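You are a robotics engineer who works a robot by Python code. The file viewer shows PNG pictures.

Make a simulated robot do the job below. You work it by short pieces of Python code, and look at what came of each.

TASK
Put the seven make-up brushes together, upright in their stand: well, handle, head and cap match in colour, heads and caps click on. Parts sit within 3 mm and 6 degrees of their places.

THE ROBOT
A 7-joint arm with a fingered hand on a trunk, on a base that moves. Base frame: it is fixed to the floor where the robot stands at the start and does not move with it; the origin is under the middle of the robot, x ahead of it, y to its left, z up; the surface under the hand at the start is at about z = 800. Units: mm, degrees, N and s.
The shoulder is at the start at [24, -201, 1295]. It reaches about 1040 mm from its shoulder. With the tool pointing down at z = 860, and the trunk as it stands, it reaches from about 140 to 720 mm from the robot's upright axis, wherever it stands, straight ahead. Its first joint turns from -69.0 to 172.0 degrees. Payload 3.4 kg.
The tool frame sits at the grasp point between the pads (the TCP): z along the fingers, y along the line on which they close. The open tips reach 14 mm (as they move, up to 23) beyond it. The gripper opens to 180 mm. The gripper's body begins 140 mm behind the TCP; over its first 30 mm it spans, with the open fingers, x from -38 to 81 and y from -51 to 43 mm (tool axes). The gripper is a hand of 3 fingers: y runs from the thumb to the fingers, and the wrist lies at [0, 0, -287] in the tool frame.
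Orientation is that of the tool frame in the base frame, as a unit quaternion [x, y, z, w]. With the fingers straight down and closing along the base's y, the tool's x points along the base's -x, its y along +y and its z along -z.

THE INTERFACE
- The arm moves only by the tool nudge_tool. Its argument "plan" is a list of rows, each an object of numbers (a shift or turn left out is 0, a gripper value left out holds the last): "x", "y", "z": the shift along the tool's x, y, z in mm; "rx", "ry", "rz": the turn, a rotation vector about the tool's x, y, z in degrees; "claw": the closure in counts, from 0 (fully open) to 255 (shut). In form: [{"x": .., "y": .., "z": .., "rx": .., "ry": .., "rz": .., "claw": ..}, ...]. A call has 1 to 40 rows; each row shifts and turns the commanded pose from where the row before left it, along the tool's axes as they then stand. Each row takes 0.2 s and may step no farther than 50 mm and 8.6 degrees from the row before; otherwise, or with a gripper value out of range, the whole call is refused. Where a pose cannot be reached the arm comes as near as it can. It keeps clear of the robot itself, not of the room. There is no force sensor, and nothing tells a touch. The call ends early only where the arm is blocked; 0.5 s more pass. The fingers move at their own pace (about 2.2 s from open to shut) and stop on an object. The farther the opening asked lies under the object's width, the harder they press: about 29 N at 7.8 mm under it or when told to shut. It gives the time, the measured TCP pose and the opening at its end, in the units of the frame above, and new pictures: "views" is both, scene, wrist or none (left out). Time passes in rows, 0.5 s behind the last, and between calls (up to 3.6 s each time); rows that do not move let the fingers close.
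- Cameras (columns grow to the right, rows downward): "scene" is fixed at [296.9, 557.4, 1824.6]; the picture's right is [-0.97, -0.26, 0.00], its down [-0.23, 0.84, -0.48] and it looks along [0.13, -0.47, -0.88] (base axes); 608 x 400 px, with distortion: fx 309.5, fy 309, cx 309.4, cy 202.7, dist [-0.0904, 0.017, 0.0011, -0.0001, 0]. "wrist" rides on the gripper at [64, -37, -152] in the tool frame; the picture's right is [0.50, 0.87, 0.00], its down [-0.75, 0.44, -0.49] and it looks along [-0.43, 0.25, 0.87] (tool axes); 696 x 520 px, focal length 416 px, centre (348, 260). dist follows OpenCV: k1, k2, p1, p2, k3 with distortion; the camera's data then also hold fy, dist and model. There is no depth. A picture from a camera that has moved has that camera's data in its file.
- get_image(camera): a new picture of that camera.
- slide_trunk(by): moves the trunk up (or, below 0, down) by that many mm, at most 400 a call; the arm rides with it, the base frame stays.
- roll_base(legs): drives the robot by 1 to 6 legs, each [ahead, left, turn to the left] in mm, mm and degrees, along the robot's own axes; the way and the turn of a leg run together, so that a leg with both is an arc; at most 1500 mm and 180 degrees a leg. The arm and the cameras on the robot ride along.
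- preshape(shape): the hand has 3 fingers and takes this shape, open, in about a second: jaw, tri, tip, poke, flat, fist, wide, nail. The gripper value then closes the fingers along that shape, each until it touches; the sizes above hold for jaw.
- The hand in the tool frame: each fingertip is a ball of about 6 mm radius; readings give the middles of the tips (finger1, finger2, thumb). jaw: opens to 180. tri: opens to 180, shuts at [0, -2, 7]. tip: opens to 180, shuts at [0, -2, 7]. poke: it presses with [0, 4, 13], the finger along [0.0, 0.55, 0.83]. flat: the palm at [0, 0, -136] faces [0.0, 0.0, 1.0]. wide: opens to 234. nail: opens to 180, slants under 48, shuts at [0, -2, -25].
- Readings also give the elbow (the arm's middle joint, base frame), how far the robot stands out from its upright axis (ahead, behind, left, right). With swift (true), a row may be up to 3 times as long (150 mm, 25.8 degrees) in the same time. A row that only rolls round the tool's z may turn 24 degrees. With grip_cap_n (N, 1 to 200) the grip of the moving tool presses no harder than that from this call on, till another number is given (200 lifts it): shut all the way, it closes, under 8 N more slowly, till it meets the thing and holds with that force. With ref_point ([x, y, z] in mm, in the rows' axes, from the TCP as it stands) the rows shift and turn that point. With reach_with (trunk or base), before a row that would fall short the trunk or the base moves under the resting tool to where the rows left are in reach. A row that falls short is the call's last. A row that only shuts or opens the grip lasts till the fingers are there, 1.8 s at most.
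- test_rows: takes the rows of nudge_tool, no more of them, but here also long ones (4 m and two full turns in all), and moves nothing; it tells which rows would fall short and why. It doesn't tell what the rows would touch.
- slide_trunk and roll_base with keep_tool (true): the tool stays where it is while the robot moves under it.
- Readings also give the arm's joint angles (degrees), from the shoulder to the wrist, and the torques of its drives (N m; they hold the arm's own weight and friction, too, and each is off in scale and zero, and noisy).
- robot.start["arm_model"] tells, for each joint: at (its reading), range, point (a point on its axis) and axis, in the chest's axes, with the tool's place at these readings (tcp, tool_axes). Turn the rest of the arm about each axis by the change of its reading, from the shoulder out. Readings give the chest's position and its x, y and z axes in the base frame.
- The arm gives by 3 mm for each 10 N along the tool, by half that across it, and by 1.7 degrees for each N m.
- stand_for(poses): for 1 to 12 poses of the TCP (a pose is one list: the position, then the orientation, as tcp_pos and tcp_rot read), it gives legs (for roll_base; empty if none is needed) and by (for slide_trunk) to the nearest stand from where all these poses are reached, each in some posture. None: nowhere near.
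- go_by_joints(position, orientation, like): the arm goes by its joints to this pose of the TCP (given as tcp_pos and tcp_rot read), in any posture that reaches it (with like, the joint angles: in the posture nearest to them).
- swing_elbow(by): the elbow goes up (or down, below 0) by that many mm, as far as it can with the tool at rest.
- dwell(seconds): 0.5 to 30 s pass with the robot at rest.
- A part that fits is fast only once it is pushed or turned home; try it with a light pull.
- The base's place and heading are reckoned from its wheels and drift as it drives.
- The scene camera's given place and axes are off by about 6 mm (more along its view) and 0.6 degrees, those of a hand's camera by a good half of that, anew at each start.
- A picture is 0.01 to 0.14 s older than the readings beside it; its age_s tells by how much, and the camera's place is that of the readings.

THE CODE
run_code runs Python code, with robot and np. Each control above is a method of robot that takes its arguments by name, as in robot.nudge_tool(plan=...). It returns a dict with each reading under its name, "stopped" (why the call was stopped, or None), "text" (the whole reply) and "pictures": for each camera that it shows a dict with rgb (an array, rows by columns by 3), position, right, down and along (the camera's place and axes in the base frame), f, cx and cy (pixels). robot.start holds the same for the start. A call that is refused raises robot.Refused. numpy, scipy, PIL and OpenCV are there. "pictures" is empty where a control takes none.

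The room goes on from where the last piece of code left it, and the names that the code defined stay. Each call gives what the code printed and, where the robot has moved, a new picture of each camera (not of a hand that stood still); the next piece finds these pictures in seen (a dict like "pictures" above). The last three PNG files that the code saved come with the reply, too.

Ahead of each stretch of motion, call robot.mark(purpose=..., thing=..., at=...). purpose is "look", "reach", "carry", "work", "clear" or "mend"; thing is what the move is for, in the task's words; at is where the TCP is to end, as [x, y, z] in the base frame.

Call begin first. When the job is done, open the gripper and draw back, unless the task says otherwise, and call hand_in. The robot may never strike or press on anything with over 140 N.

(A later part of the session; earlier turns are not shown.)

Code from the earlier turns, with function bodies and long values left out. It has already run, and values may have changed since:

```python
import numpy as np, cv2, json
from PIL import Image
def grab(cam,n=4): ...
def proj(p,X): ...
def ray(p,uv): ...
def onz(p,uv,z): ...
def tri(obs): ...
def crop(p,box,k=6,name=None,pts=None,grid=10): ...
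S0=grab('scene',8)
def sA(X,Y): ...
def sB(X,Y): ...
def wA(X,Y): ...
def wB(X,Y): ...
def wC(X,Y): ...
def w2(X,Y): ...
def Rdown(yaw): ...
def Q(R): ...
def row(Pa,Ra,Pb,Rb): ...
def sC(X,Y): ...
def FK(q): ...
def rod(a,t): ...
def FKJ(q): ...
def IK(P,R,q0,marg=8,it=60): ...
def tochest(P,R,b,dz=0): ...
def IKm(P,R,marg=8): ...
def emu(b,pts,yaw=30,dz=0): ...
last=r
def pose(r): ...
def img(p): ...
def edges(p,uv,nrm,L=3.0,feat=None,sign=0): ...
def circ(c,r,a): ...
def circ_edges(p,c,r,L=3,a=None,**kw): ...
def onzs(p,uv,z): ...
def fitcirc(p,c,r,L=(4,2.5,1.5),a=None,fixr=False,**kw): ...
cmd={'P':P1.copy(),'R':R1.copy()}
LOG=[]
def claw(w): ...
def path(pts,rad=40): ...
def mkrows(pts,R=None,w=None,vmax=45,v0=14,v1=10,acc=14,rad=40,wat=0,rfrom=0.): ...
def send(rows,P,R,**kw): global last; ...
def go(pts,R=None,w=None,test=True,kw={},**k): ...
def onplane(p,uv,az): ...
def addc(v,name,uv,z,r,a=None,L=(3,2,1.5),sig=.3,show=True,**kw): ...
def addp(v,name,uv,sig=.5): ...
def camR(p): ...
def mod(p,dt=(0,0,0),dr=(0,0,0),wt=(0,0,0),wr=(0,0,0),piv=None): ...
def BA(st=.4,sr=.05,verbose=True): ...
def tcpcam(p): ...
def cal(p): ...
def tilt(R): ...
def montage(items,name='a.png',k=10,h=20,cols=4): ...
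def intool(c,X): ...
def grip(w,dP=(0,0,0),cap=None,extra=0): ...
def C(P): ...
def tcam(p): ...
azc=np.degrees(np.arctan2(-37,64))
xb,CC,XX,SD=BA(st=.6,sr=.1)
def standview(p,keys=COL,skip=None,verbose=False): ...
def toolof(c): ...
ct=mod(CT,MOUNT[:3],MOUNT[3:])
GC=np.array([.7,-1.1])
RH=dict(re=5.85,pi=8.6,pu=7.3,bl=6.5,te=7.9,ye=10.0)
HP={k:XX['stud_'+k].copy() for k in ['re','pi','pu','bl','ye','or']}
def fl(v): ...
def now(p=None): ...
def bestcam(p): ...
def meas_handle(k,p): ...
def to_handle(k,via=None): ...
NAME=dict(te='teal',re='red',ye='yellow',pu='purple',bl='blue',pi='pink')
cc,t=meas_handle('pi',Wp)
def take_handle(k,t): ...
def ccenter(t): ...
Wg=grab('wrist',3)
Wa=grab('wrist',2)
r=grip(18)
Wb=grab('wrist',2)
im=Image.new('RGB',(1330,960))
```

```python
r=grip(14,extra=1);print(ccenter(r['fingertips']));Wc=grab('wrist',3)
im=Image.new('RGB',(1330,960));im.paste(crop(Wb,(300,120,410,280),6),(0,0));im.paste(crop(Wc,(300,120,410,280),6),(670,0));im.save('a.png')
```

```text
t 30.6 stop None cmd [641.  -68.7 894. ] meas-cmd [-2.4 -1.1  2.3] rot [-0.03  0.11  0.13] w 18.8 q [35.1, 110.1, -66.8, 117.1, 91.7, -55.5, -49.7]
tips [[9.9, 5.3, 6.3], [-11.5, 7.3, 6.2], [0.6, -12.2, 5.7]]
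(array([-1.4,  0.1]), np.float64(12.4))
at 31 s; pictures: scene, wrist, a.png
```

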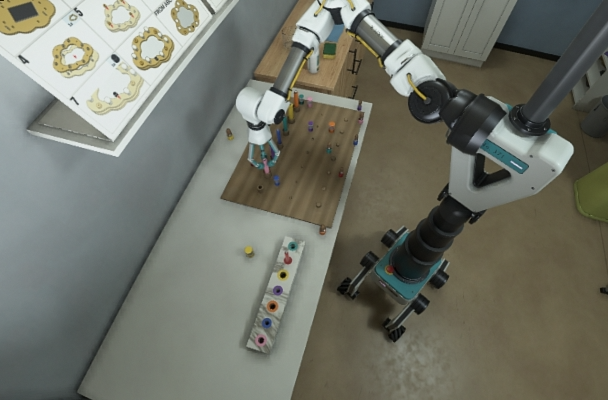

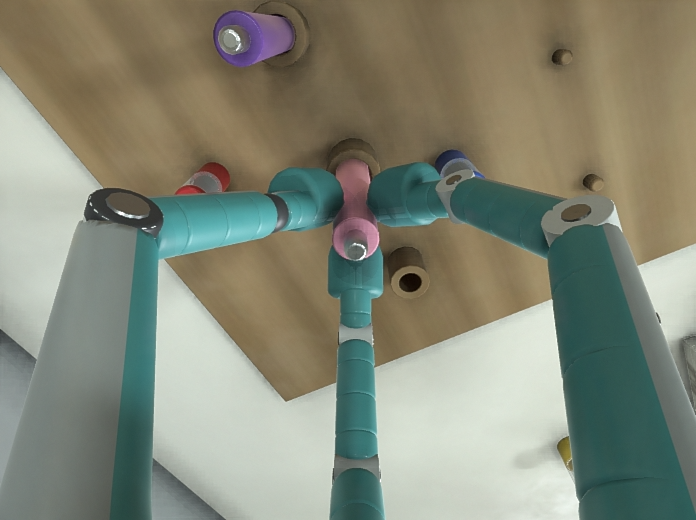

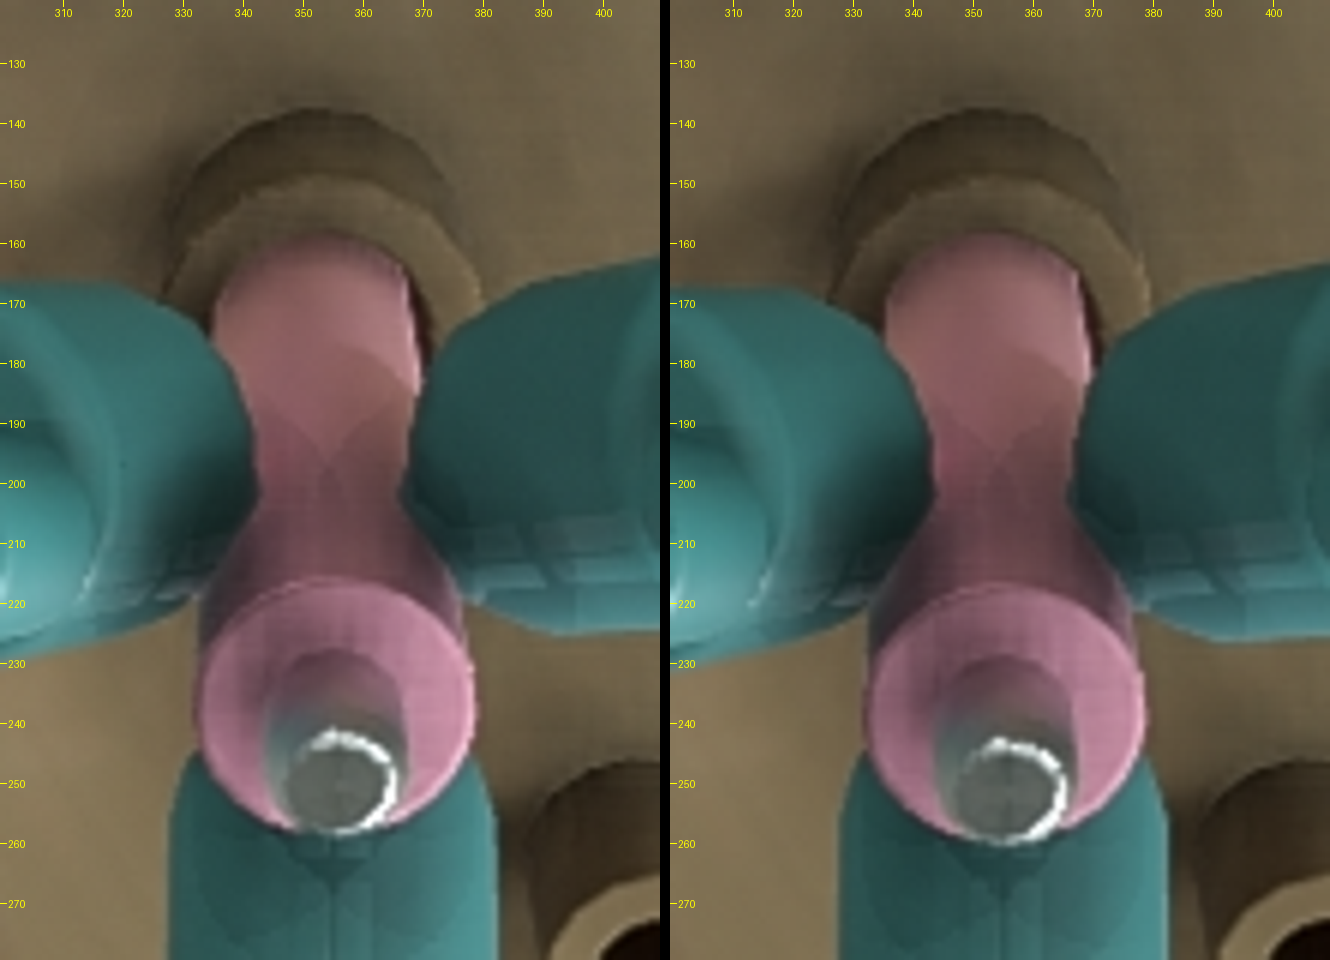

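```python
def top_in_tool(k,p,g=None):
    tc=tcam(p);c_,r_,q,e=fitcirc(tc,[GC[0],GC[1],-14] if g is None else g,RH[k],L=(5,3,1.5),a=np.radians(azc+np.linspace(-150,150,70)));print('top in tool',c_.round(2),round(r_,2),round(q,2));return c_,e
def carry_handle(k,endxy,gap=10):
    w=XX['well_'+k];robot.mark(purpose='carry',thing=NAME[k]+' handle',at=fl([w[0],w[1],895]))
    e=np.r_[endxy,85.5];rb=(e-ct['position'])/(e-ct['position'])[2]
    tg=C(w-cmd['R']@(e+rb*gap));p0=cmd['P'].copy()
    side=np.array([tg[0]+75,tg[1]-45,C([0,0,968])[2]])
    pts=[[p0[0],p0[1],C([0,0,985])[2]],side,tg+[0,0,32],tg]
    if p0[1]<-100: pts.insert(1,[590,60,C([0,0,975])[2]])
    rad=[45]+[120]*(len(pts)-4)+[50,20]
    return go(pts,v0=10,acc=12,vmax=48,v1=6,rad=rad)
def look_insert(k,guess,name='a.png'):
    p=grab('wrist',4);c,n,dx=standview(p);Pt,Rt=toolof(c);wt=intool(c,XX['well_'+k])
    print('wells',n,'tool-cmd',(Pt-cmd['P']).round(2),'tilt',tilt(Rt),'well in tool',wt.round(2))
    tc=tcam(p);ctop,e1=top_in_tool(k,p)
    cb,rb,q,e2=fitcirc(tc,np.r_[guess,85.5],RH[k]+.1,L=(3,2,1.2),a=np.radians(azc+np.linspace(-85,85,60)),fixr=True);print('end',cb.round(2),round(q,2))
    crop(p,(310,120,400,210),10,name,pts=np.r_[e2,proj(tc,[wt,cb])])
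    return p,wt,cb
ctop,e=top_in_tool('pi',Wc)
tc=tcam(Wc);cs,rs,q,e=fitcirc(tc,onz(tc,(352.7,175),63),14,a=np.radians(azc+np.linspace(-70,70,40)));print('socket',cs,rs)
r=carry_handle('pi',[.6,-1.2])
Wi,wt,cb=look_insert('pi',[.6,-1.2])
```

```text
top in tool [  0.92  -0.47 -14.  ] 8.72 0.09
socket [-0.0109223   0.25215149 63.        ] 14.499451209106896
t 34.9 stop None cmd [466.  515.1 929.6] meas-cmd [-2.1 -0.   2.6] rot [-0.03  0.11  0.13] w 13.7 q [69.4, 24.4, -63.0, 71.8, 65.5, -99.8, -19.5]
wells 2 tool-cmd [-0.69 -1.27  1.51] tilt [-0.12 -0.18] well in tool [-1.08  0.37 95.71]
top in tool [  0.56  -1.19 -14.  ] 9.84 0.38
end [ 1.17 -1.13 85.5 ] 0.07
at 35 s; pictures: scene, wrist, a.png
```

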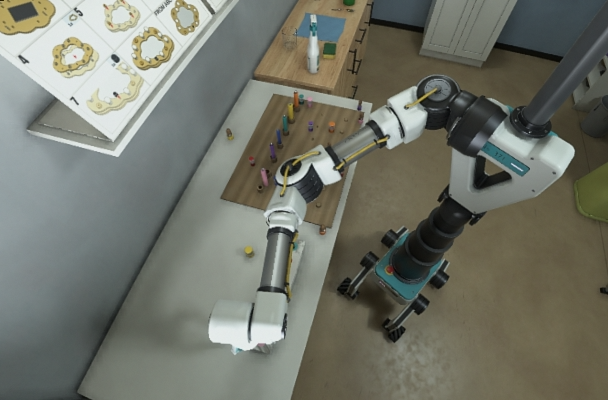

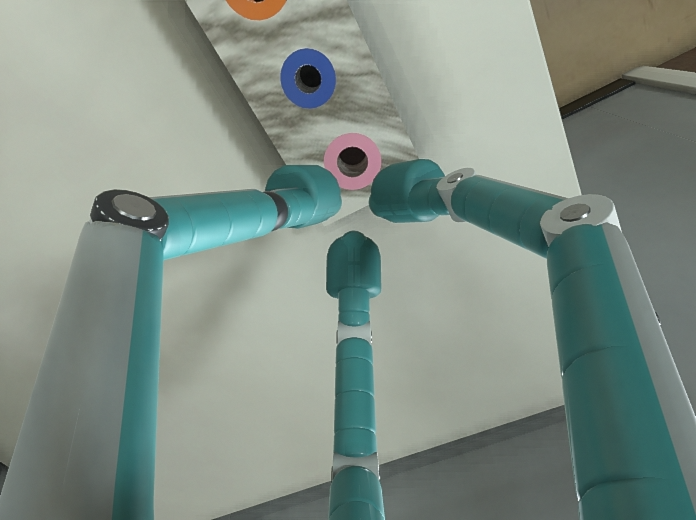

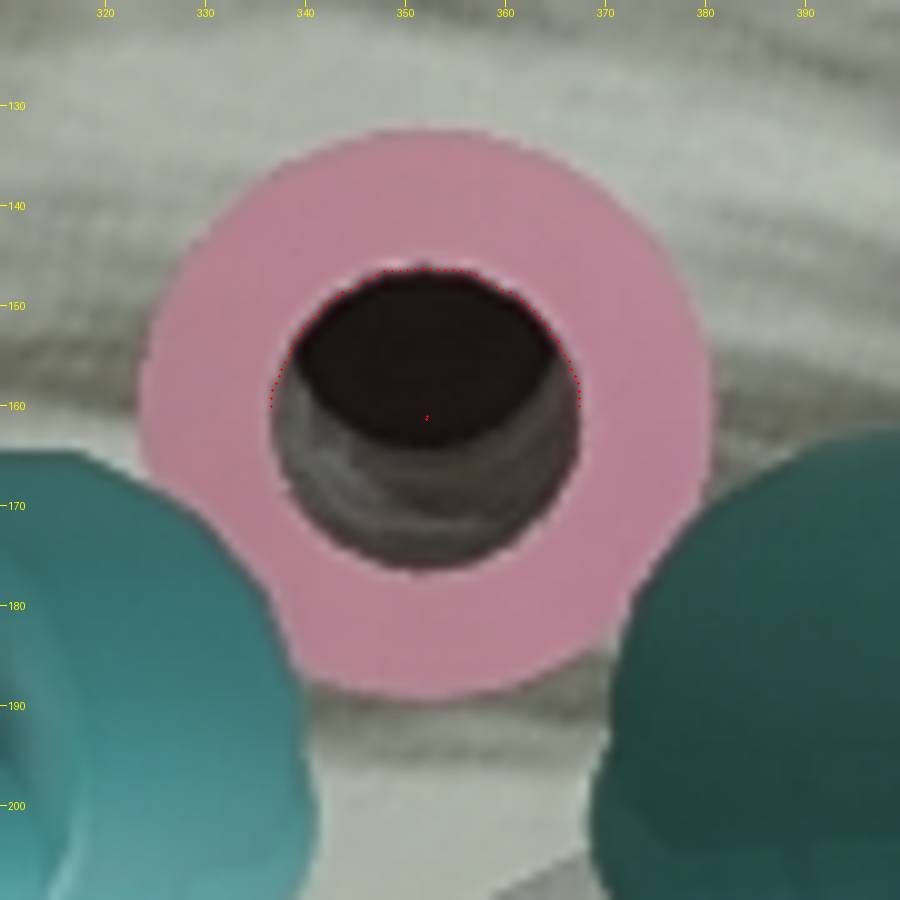

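```python
print(last['text'])
S3=grab('scene',6)
im=Image.new('RGB',(1620,900));im.paste(crop(S3,(230,120,310,210),10),(0,0));im.paste(crop(S0,(230,120,310,210),10),(810,0));im.save('a.png')
for P_,R_,r_ in LOG: print(r_['time_s'],r_['gripper_width'],r_['fingertips'],ccenter(r_['fingertips']))
```

```text
time_s: 34.9
tcp_pos: [463.9, 515.1, 932.2]
tcp_rot: [-0.26, 0.966, 0.0, -0.001]
gripper_width: 13.7
shape: jaw
fingertips: [[12.2, 7.0, 6.8], [-11.3, 5.7, 6.5], [-0.2, -13.1, 6.9]]
joint angles: [69.4, 24.4, -63.0, 71.8, 65.5, -99.8, -19.5]
joint torques: [24.83, 1.78, 8.46, 4.65, -0.84, 0.08, -0.06]
elbow: [428.0, 148.0, 1175.8]
joints allow a turn about the tool's z of: [230.0, -150.0]
trunk travel left (down, up): [-401.0, 142.0]
robot x, y, heading: [-42.2, 1.8, 60.1]
stands out: [767.0, 274.0, 249.0, 424.0]
chest position: [-34.3, 5.0, 1294.2]
chest axes: [[0.5017, 0.8649, -0.0185], [-0.865, 0.5018, 0.0034], [0.0122, 0.0143, 0.9998]]
6.2 43.2 [[24.0, 13.6, 8.1], [-24.3, 13.7, 8.1], [0.6, -28.1, 6.7]] (array([-0.2, -0.2]), np.float64(27.9))
7.6 43.2 [[24.0, 13.6, 8.1], [-24.3, 13.7, 8.1], [0.6, -28.1, 6.7]] (array([-0.2, -0.2]), np.float64(27.9))
9.6 11.1 [[6.5, 5.3, 7.1], [-8.1, 5.8, 6.9], [-0.2, -10.1, 5.9]] (array([-1. , -0.6]), np.float64(9.5))
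12.7 11.0 [[7.6, 4.1, 7.3], [-8.1, 5.8, 6.9], [-0.2, -10.1, 5.9]] (array([-0.8, -0.5]), np.float64(9.6))
13.9 10.7 [[7.6, 4.1, 7.3], [-8.1, 5.8, 6.9], [-0.2, -10.1, 5.9]] (array([-0.8, -0.5]), np.float64(9.6))
15.1 10.7 [[7.6, 4.1, 7.3], [-8.1, 5.8, 6.9], [-0.2, -10.1, 5.9]] (array([-0.8, -0.5]), np.float64(9.6))
16.3 10.6 [[7.3, 4.5, 5.5], [-7.5, 3.7, 6.3], [-0.5, -11.1, 6.5]] (array([ 0.2, -1.7]), np.float64(9.4))
18.0 10.4 [[7.3, 4.5, 5.5], [-7.5, 3.7, 6.3], [-0.5, -11.1, 6.5]] (array([ 0.2, -1.7]), np.float64(9.4))
19.6 39.8 [[22.6, 13.8, 7.2], [-22.7, 12.9, 7.3], [0.4, -26.2, 8.0]] (array([0.2, 0.1]), np.float64(26.3))
22.5 43.4 [[25.6, 14.1, 7.7], [-23.7, 13.7, 6.3], [0.2, -27.9, 7.6]] (array([1.1, 0.3]), np.float64(28.2))
26.2 10.8 [[11.5, 6.7, 6.7], [-13.0, 8.2, 6.9], [0.1, -6.5, 7.0]] (array([-0.8,  5.8]), np.float64(12.4))
27.5 14.8 [[13.1, 8.0, 7.1], [-14.7, 9.3, 6.9], [0.1, -7.4, 5.9]] (array([-0.9,  6.6]), np.float64(14.1))
28.6 27.6 [[17.1, 9.0, 6.7], [-17.8, 11.3, 7.2], [0.3, -19.4, 6.5]] (array([-1. ,  0.5]), np.float64(20.0))
29.7 18.3 [[11.3, 5.5, 5.0], [-11.5, 7.3, 6.2], [0.6, -12.2, 5.7]] (array([-0.6,  0.6]), np.float64(12.8))
30.6 18.8 [[9.9, 5.3, 6.3], [-11.5, 7.3, 6.2], [0.6, -12.2, 5.7]] (array([-1.4,  0.1]), np.float64(12.4))
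34.9 13.7 [[12.2, 7.0, 6.8], [-11.3, 5.7, 6.5], [-0.2, -13.1, 6.9]] (array([0.8, 0.2]), np.float64(13.3))
at 35 s; pictures: a.png
```

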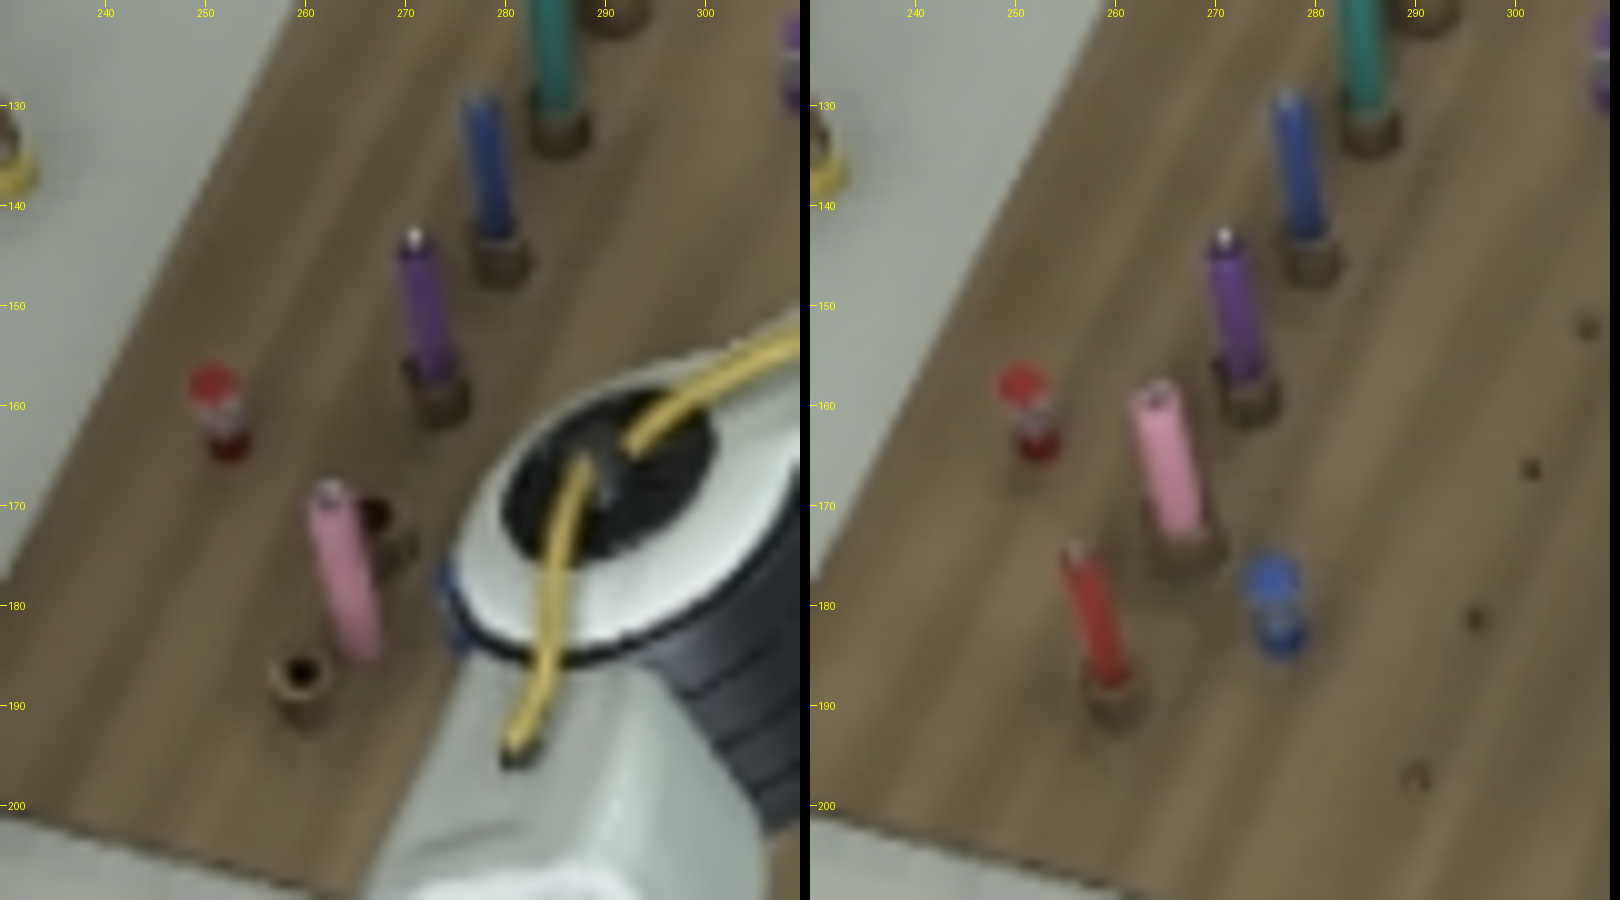

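```python
a=onz(CC['S'],(262.5,169.2),917.8);b=onz(CC['S'],sA(388,537),917.8);print(a,b,HP['pi'],onz(CC['S'],(265.7,184),809))
HP['pi']=HP['pi']+(a-b);print(HP['pi'])
robot.mark(purpose='mend',thing='pink handle',at=fl([HP['pi'][0],HP['pi'][1],895]))
p0=cmd['P'].copy()
r=go([[p0[0]+10,p0[1]-20,985],C([HP['pi'][0],HP['pi'][1],985]),C([HP['pi'][0],HP['pi'][1],958])-cmd['R']@np.r_[GC,0]],w=40,v0=16,acc=15,vmax=48,v1=8,rad=[45,22])
Wp=grab('wrist',3);cc,t=meas_handle('pi',Wp)
crop(Wp,(300,90,420,240),7,'b.png')
```

```text
[627.80849466 -23.50652292 917.8       ] [636.69854641 -68.36935989 917.8       ] [639.54706092 -71.25115456 917.83548019] [632.01954448 -28.69784658 809.        ]
[630.65700918 -26.38831759 917.83548019]
t 38.6 stop None cmd [632.3 -23.2 956.7] meas-cmd [-3.  -1.1  3.9] rot [-0.03  0.11  0.13] w 40.2 q [48.5, 108.1, -64.3, 120.1, 92.9, -71.0, -45.6]
pi top [629.76 -25.88 908.8 ] r 8.65 q 0.08 tool [ 0.4  -0.07 50.79]
at 39 s; pictures: scene, wrist, a.png, b.png
```

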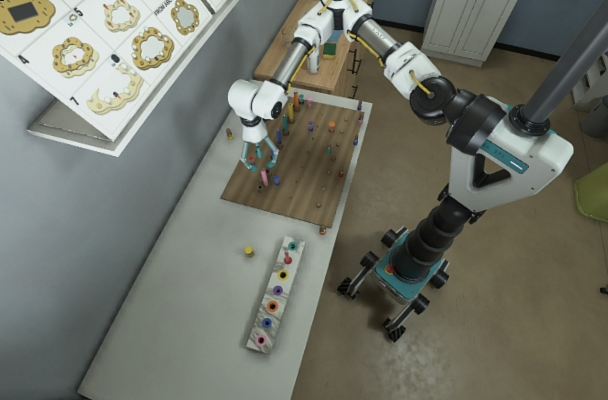

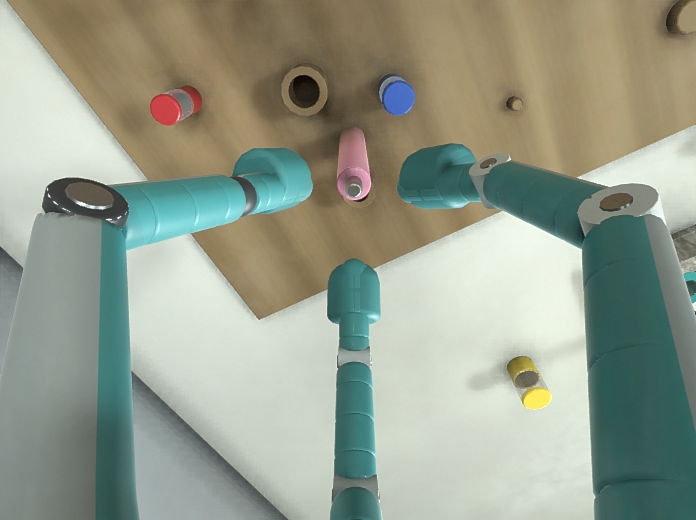

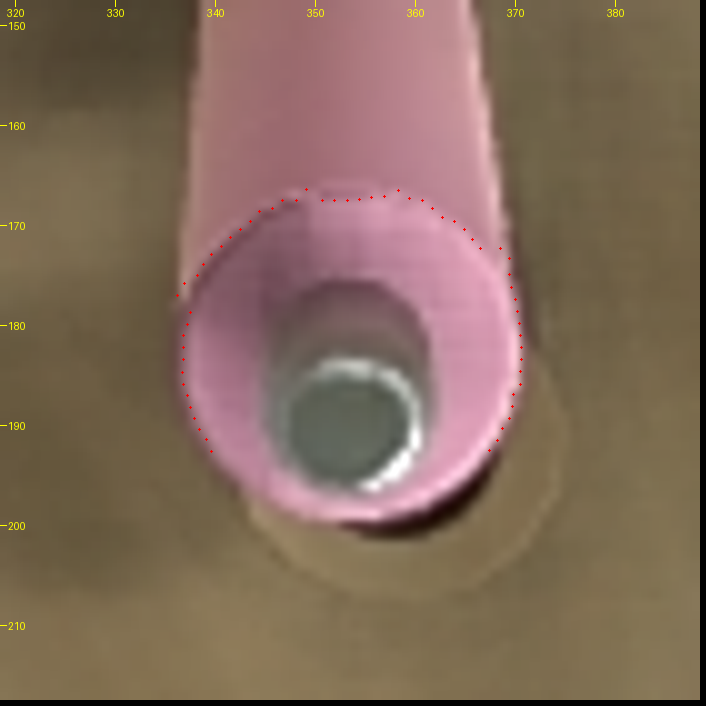

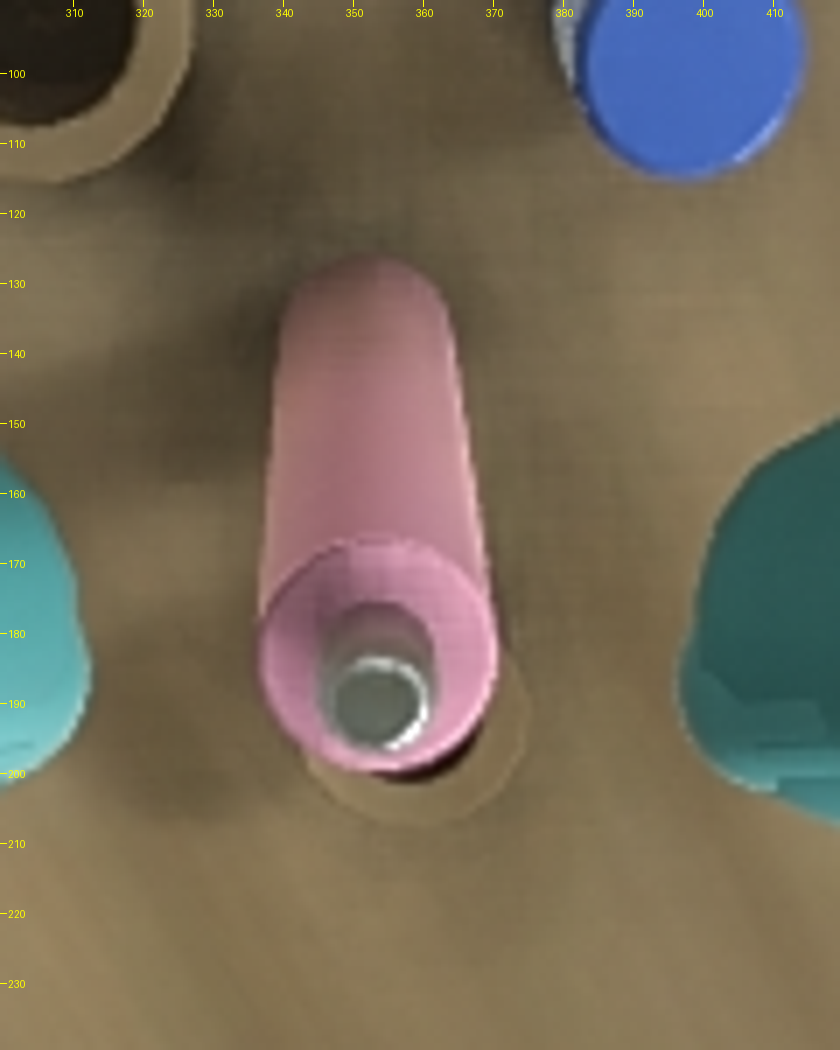

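```python
c=bestcam(Wp)
for z in (809,812,815):
    cb_,rb_,q,e=fitcirc(c,[cc[0],cc[1],z],8.6,L=(3,2,1.5),a=np.radians(240+np.linspace(-85,85,50)));print(z,(cb_-cc).round(2),round(rb_,2),round(q,2))
d=cmd['R']@np.array([t[0]-GC[0],t[1]-GC[1]-.3,t[2]+14])
rows,P,R=mkrows([cmd['P']+[d[0],d[1],-20],cmd['P']+d],vmax=24,v0=12,v1=5,acc=8,rad=12)
rows[-1]['claw']=claw(28);rows+=[{'x':0.}]
r=send(rows,P,R,grip_cap_n=6);print(r['fingertips'],ccenter(r['fingertips']))
Wa=grab('wrist',3);ctop,e=top_in_tool('pi',Wa);crop(Wa,(300,120,410,280),6,'a.png',pts=e)
```

```text
809 [  0.47   1.22 -99.8 ] 9.01 0.12
812 [  0.15   0.6  -96.8 ] 8.92 0.12
815 [ -0.16  -0.02 -93.8 ] 8.83 0.12
t 40.3 stop None cmd [632.2 -22.4 891.9] meas-cmd [-2.6 -1.1  2.7] rot [-0.03  0.11  0.13] w 29.2 q [44.3, 104.4, -69.8, 118.1, 87.1, -62.9, -43.6]
[[17.7, 10.1, 8.0], [-18.6, 10.6, 6.9], [0.2, -20.0, 6.5]] (array([-0.6,  0.6]), np.float64(20.6))
top in tool [  0.67  -0.31 -14.  ] 8.63 0.08
at 40 s; pictures: scene, wrist, a.png
```

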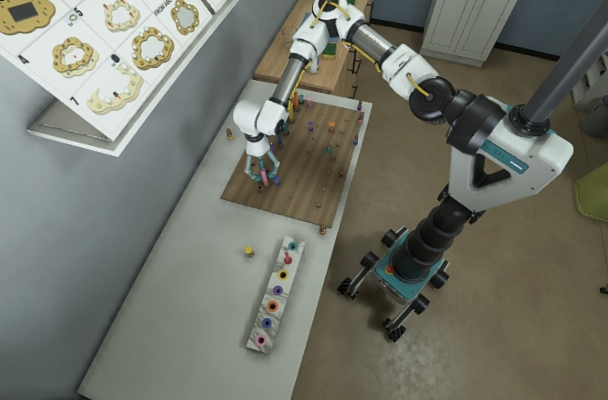

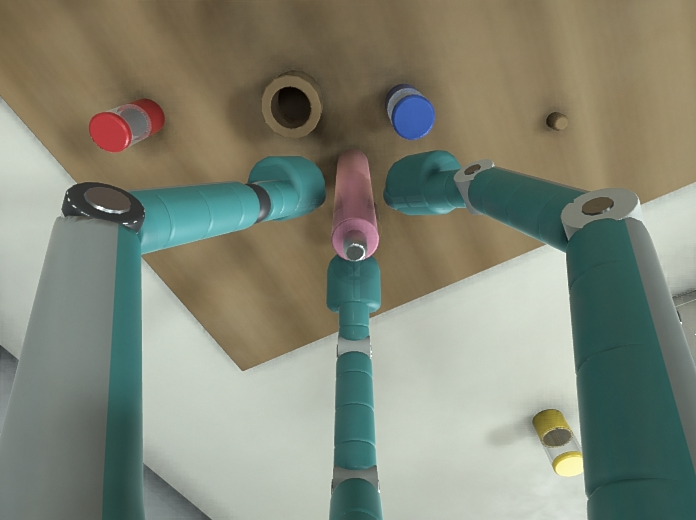

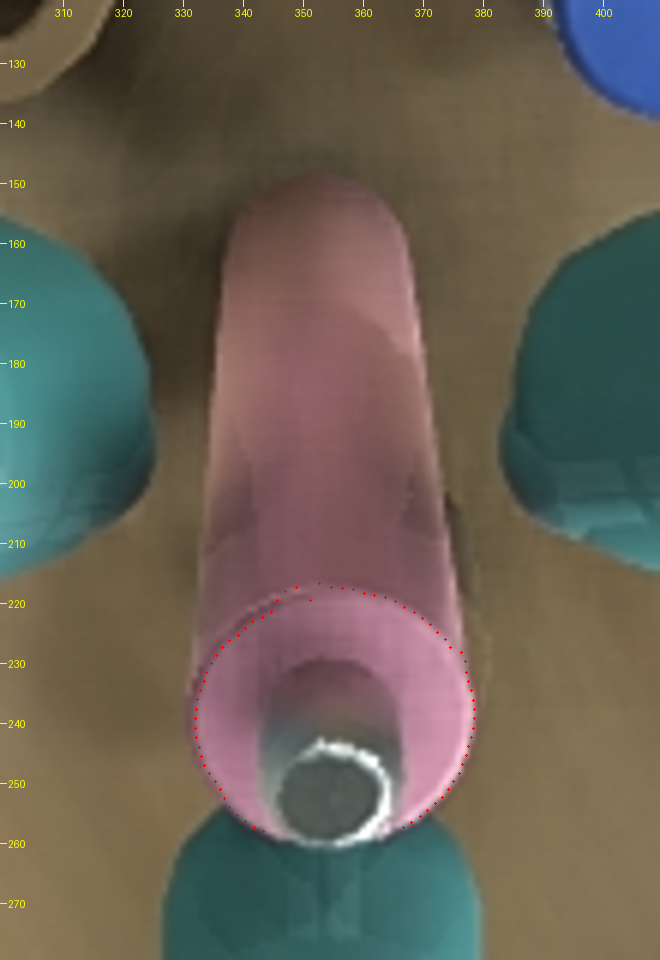

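```python
def strip(ps,box=(300,120,410,280),k=5,name='a.png'):
    w=(box[2]-box[0])*k+8;im=Image.new('RGB',(w*len(ps),(box[3]-box[1])*k))
    for i,p in enumerate(ps): im.paste(crop(p,box,k),(i*w,0))
    im.save(name)
r=grip(12,cap=6,extra=2);print(ccenter(r['fingertips']));Wb=grab('wrist',3);top_in_tool('pi',Wb)
r=robot.dwell(seconds=1.5);print(r['gripper_width'],r['fingertips']);Wc=grab('wrist',3);top_in_tool('pi',Wc)
strip([Wa,Wb,Wc])
```

```text
t 41.7 stop None cmd [632.2 -22.4 891.9] meas-cmd [-2.1 -1.2  2.2] rot [-0.03  0.11  0.13] w 17.6 q [44.3, 104.3, -69.9, 118.0, 87.1, -62.8, -43.7]
tips [[12.0, 7.3, 5.9], [-12.2, 6.5, 6.1], [-0.3, -11.7, 6.1]]
(array([0.1, 1.5]), np.float64(13.2))
top in tool [  0.47   0.63 -14.  ] 8.84 0.09
17.6 [[12.0, 7.3, 5.9], [-12.2, 6.5, 6.1], [-0.3, -11.7, 6.1]]
top in tool [  0.49   0.6  -14.  ] 8.86 0.09
at 43 s; pictures: scene, wrist, a.png
```

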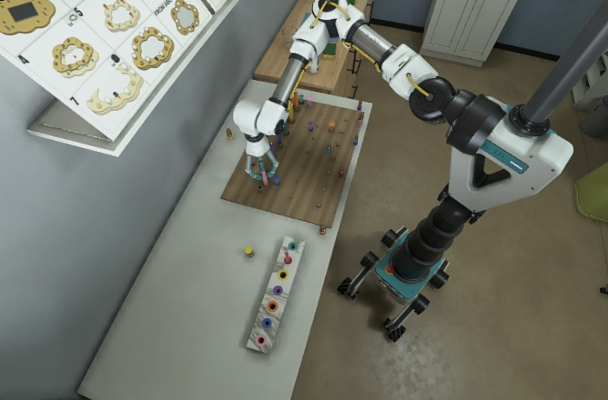

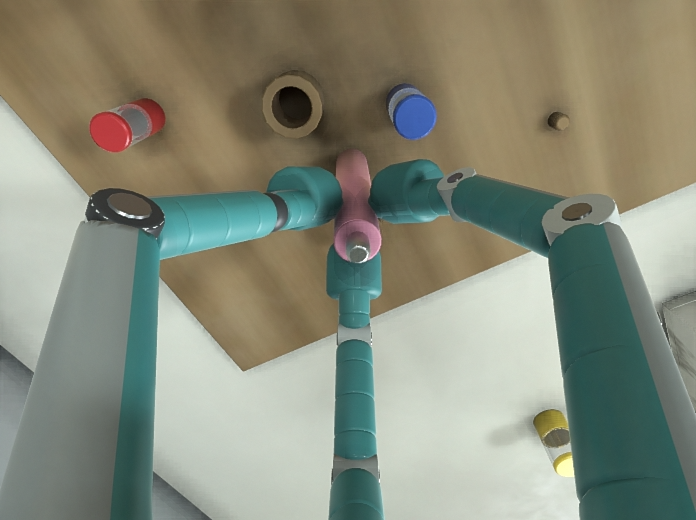

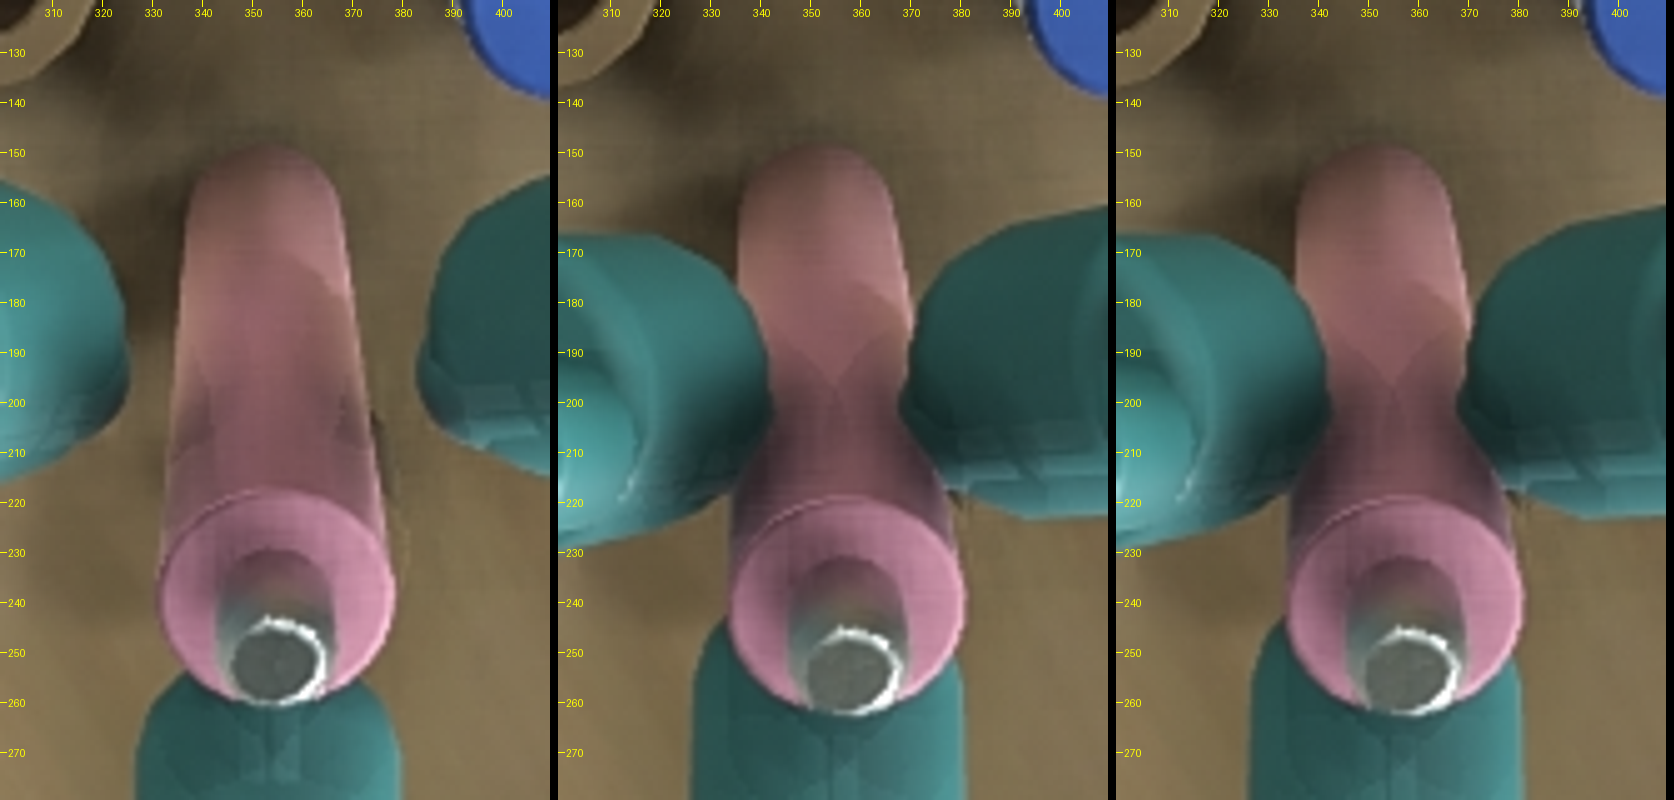

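```python
robot.mark(purpose='carry',thing='pink handle',at=fl([XX['well_pi'][0],XX['well_pi'][1],895]))
r=go([cmd['P']+[0,0,10]],v0=5,v1=5,acc=2,vmax=8);print(r['fingertips'],ccenter(r['fingertips']));Wd=grab('wrist',3);top_in_tool('pi',Wd)
strip([Wc,Wd])
```

```text
t 44.3 stop None cmd [632.2 -22.4 901.9] meas-cmd [-2.6 -1.8  2.7] rot [-0.03  0.11  0.13] w 17.6 q [44.7, 105.1, -68.9, 118.6, 87.9, -63.9, -43.8]
[[12.0, 7.3, 5.9], [-12.2, 6.5, 6.1], [-0.3, -11.7, 6.1]] (array([0.1, 1.5]), np.float64(13.2))
top in tool [  0.49   0.6  -14.  ] 8.86 0.09
at 44 s; pictures: scene, wrist, a.png
```

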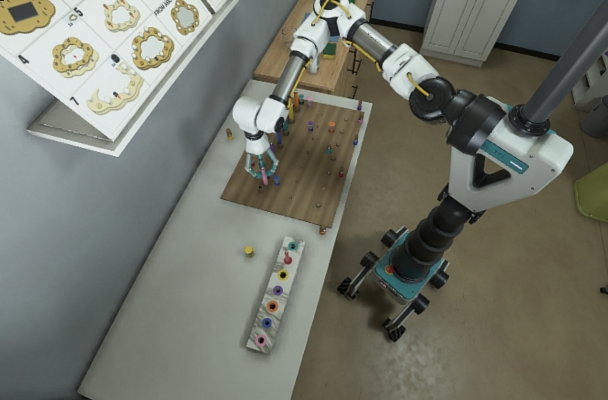

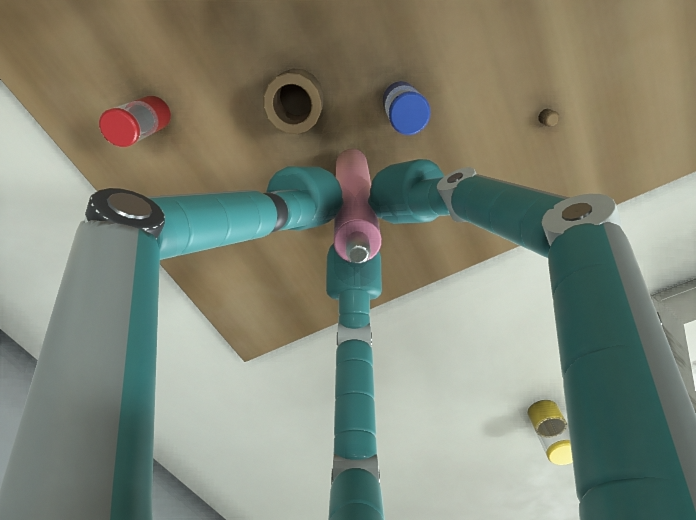

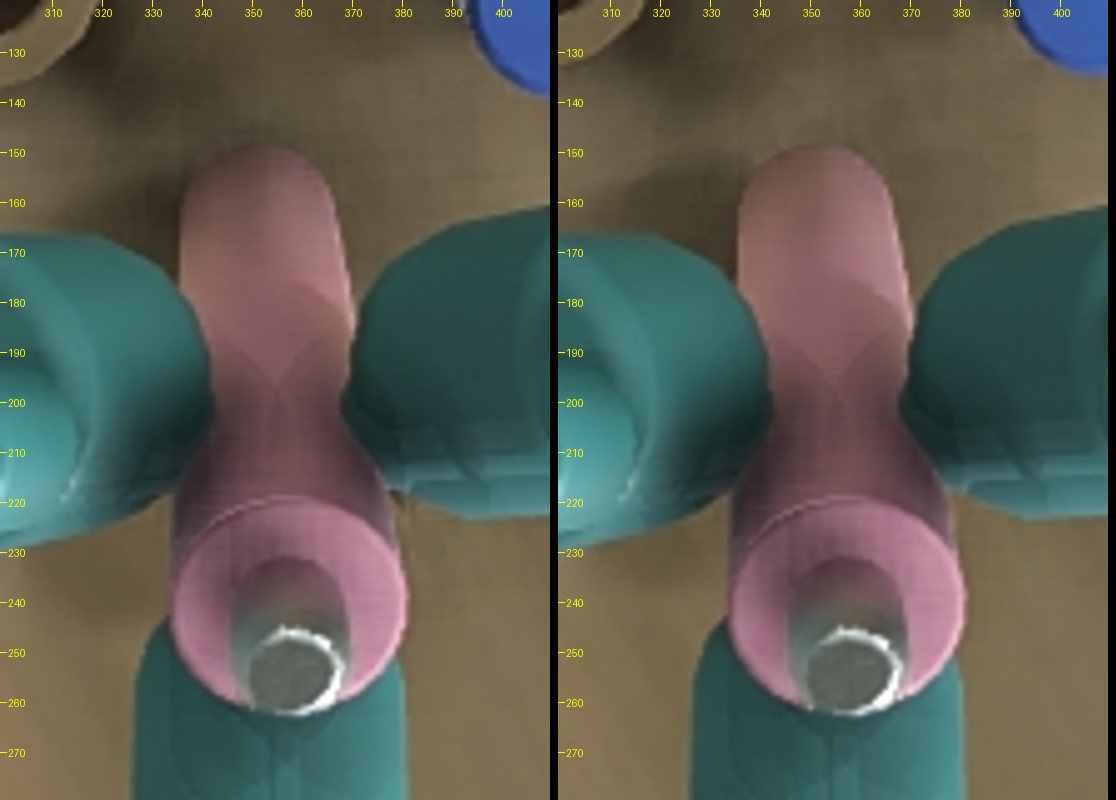

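```python
def end_in_tool(k,p,g,z=85.5):
    cb,rb,q,e=fitcirc(tcam(p),np.r_[g,z],RH[k]+.2,L=(4,2,1.2),a=np.radians(azc+np.linspace(-85,85,60)),fixr=True);print('end',cb.round(2),round(q,2));return cb,e
cb,e=end_in_tool('pi',Wd,[0,-1])
def carry_handle(k,endxy,gap=10,vmax=42):
    w=XX['well_'+k];robot.mark(purpose='carry',thing=NAME[k]+' handle',at=fl([w[0],w[1],895]))
    e=np.r_[endxy,85.5];rb=(e-ct['position'])/(e-ct['position'])[2]
    tg=C(w-cmd['R']@(e+rb*gap));p0=cmd['P'].copy()
    side=np.array([tg[0]+75,tg[1]-45,C([0,0,966])[2]])
    pts=[[p0[0],p0[1],C([0,0,975])[2]],side,tg+[0,0,32],tg]
    if p0[1]<-100: pts.insert(1,[600,60,C([0,0,970])[2]])
    rad=[35]+[120]*(len(pts)-4)+[50,20]
    return go(pts,v0=8,acc=9,vmax=vmax,v1=5,rad=rad)
r=carry_handle('pi',cb[:2],vmax=38);print(r['fingertips'])
Wi,wt,cb=look_insert('pi',cb[:2])
```

```text
end [-0.09 -1.01 85.5 ] 0.1
t 49.3 stop None cmd [465.5 514.6 929.6] meas-cmd [-1.9 -0.3  1.7] rot [-0.08 -0.14  0.02] w 14.9 q [70.1, 24.9, -64.9, 72.2, 66.6, -98.7, -18.8]
[[10.9, 6.7, 6.8], [-12.3, 7.3, 6.8], [-0.3, -11.9, 6.2]]
wells 2 tool-cmd [-0.76 -1.04  0.79] tilt [0.12 0.06] well in tool [-1.2   0.2  94.99]
top in tool [  0.54   0.17 -14.  ] 8.86 0.08
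end [ 0.8  -1.28 85.5 ] 0.1
at 49 s; pictures: scene, wrist, a.png
```

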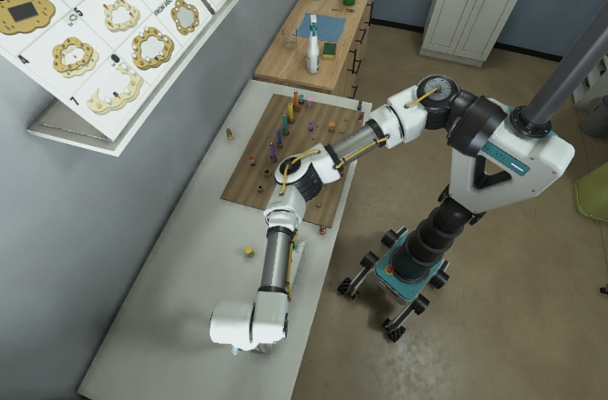

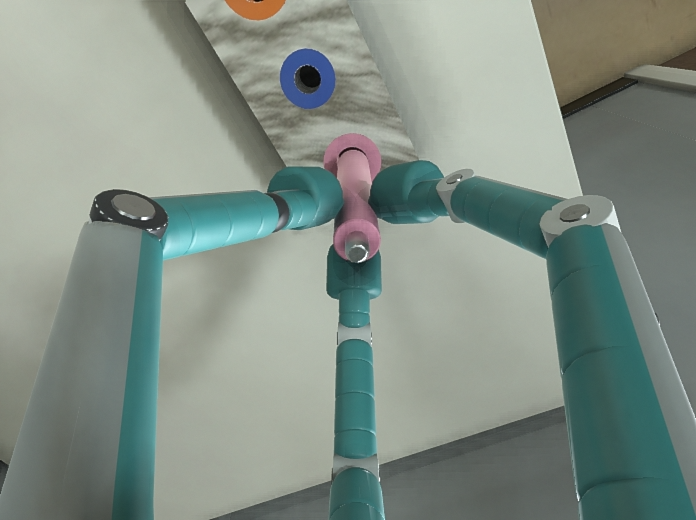

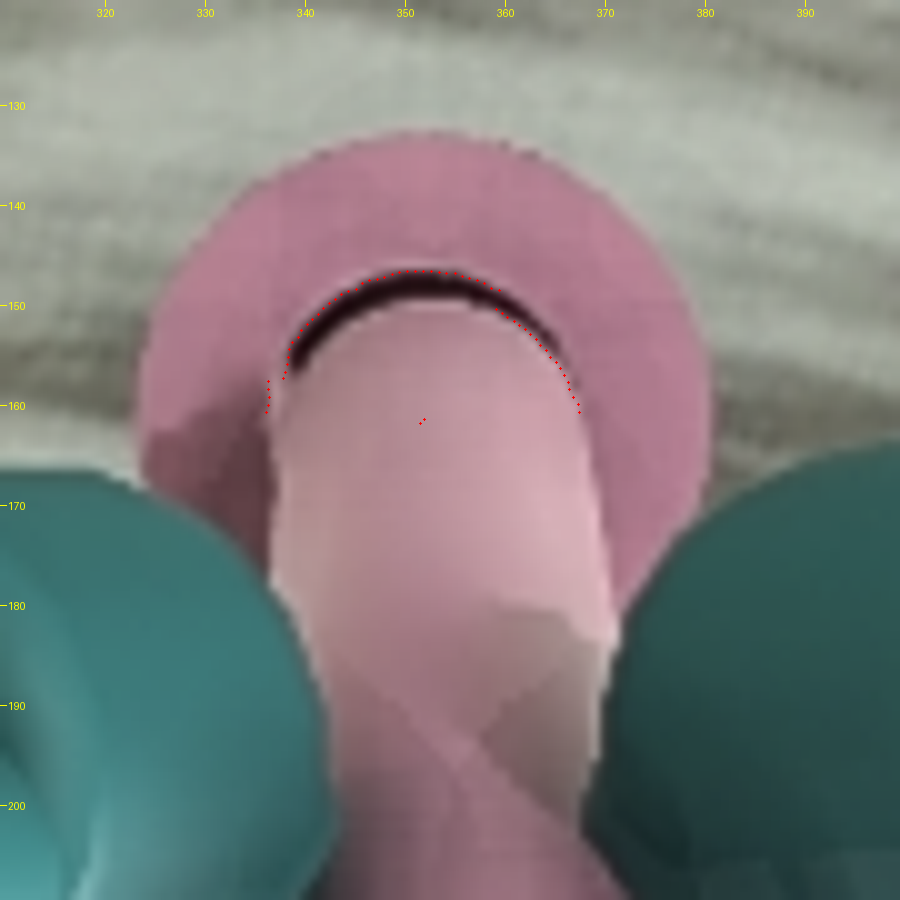

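```python
lum=lambda x:x.mean(-1)
def end_in_tool(k,p,g,sign=0,L=(3,2,1.2),span=85):
    kw=dict(feat=lum,sign=sign) if sign else {}
    cb,rb,q,e=fitcirc(tcam(p),np.r_[g,81.5],RH[k],L=L,a=np.radians(azc+np.linspace(-span,span,60)),fixr=True,**kw);print('end',cb.round(2),round(q,2));return cb,e
print(end_in_tool('pi',Wd,[.8,-1.5])[0])
cb,e=end_in_tool('pi',Wi,[1,-1.2],sign=-1,span=60)
crop(Wi,(325,135,380,190),14,'a.png',pts=e)
print(wt-cb)
```

```text
end [ 0.96 -1.65 81.5 ] 0.11
[ 0.95933347 -1.65199761 81.5       ]
end [ 0.8  -0.63 81.5 ] 0.04
[-1.99887739  0.83246396 13.49472914]
at 49 s; pictures: a.png
```

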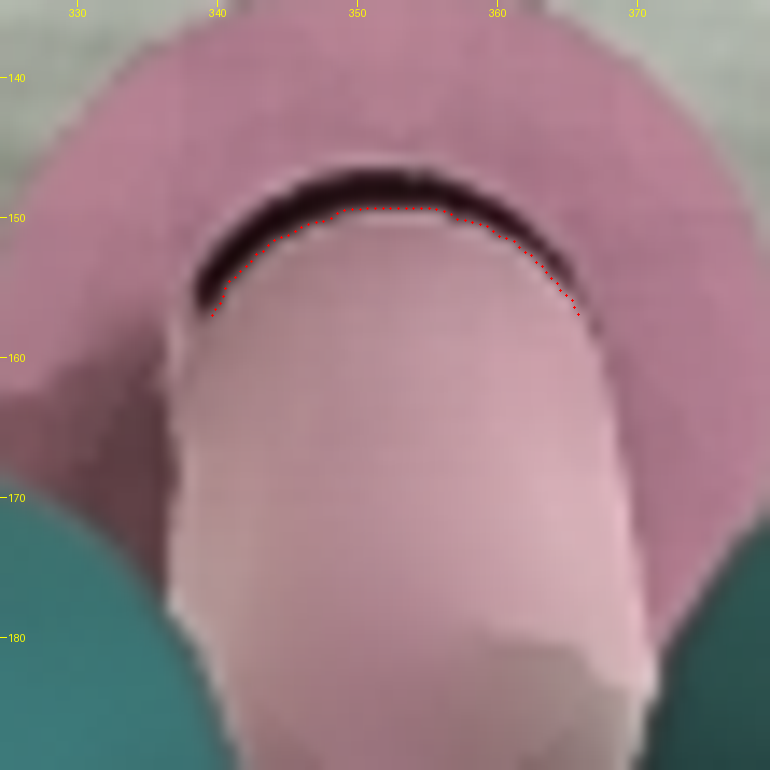

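```python
def rel(steps,w=None,**kw):
    """steps in the tool frame, one row each"""
    rows=[dict(x=float(s_[0]),y=float(s_[1]),z=float(s_[2])) for s_ in steps]
    if w is not None: rows.append({'claw':claw(w)})
    return send(rows,cmd['P']+cmd['R']@np.sum(np.array(steps,float),0),cmd['R'],**kw)
def check_in(k,name='a.png'):
    p=grab('wrist',3);c,n,dx=standview(p);Pt,Rt=toolof(c);wt=intool(c,XX['well_'+k])
    print('wells',n,'tool-cmd',(Pt-cmd['P']).round(2),'well in tool',wt.round(2),last['fingertips']);ctop,e=top_in_tool(k,p)
    crop(p,(300,120,410,280),6,name);return p,wt,ctop
d=wt-cb
r=rel([[d[0],d[1],3],[0,0,3],[0,0,3],[0,0,3],[0,0,3],[0,0,3]])
Wj,wt,ctop=check_in('pi')
```

```text
t 50.8 stop None cmd [466.8 516.3 911.6] meas-cmd [-2.4  1.4  0.5] rot [-0.08 -0.14  0.02] w 15.4 q [69.2, 24.3, -65.4, 70.4, 65.8, -97.0, -19.8]
wells 2 tool-cmd [-0.34 -0.62  0.86] well in tool [ 1.27 -0.73 77.06] [[10.8, 5.8, 7.2], [-10.8, 6.7, 7.1], [-0.3, -11.9, 6.2]]
top in tool [  0.44   0.01 -14.  ] 8.87 0.08
at 51 s; pictures: scene, wrist, a.png
```

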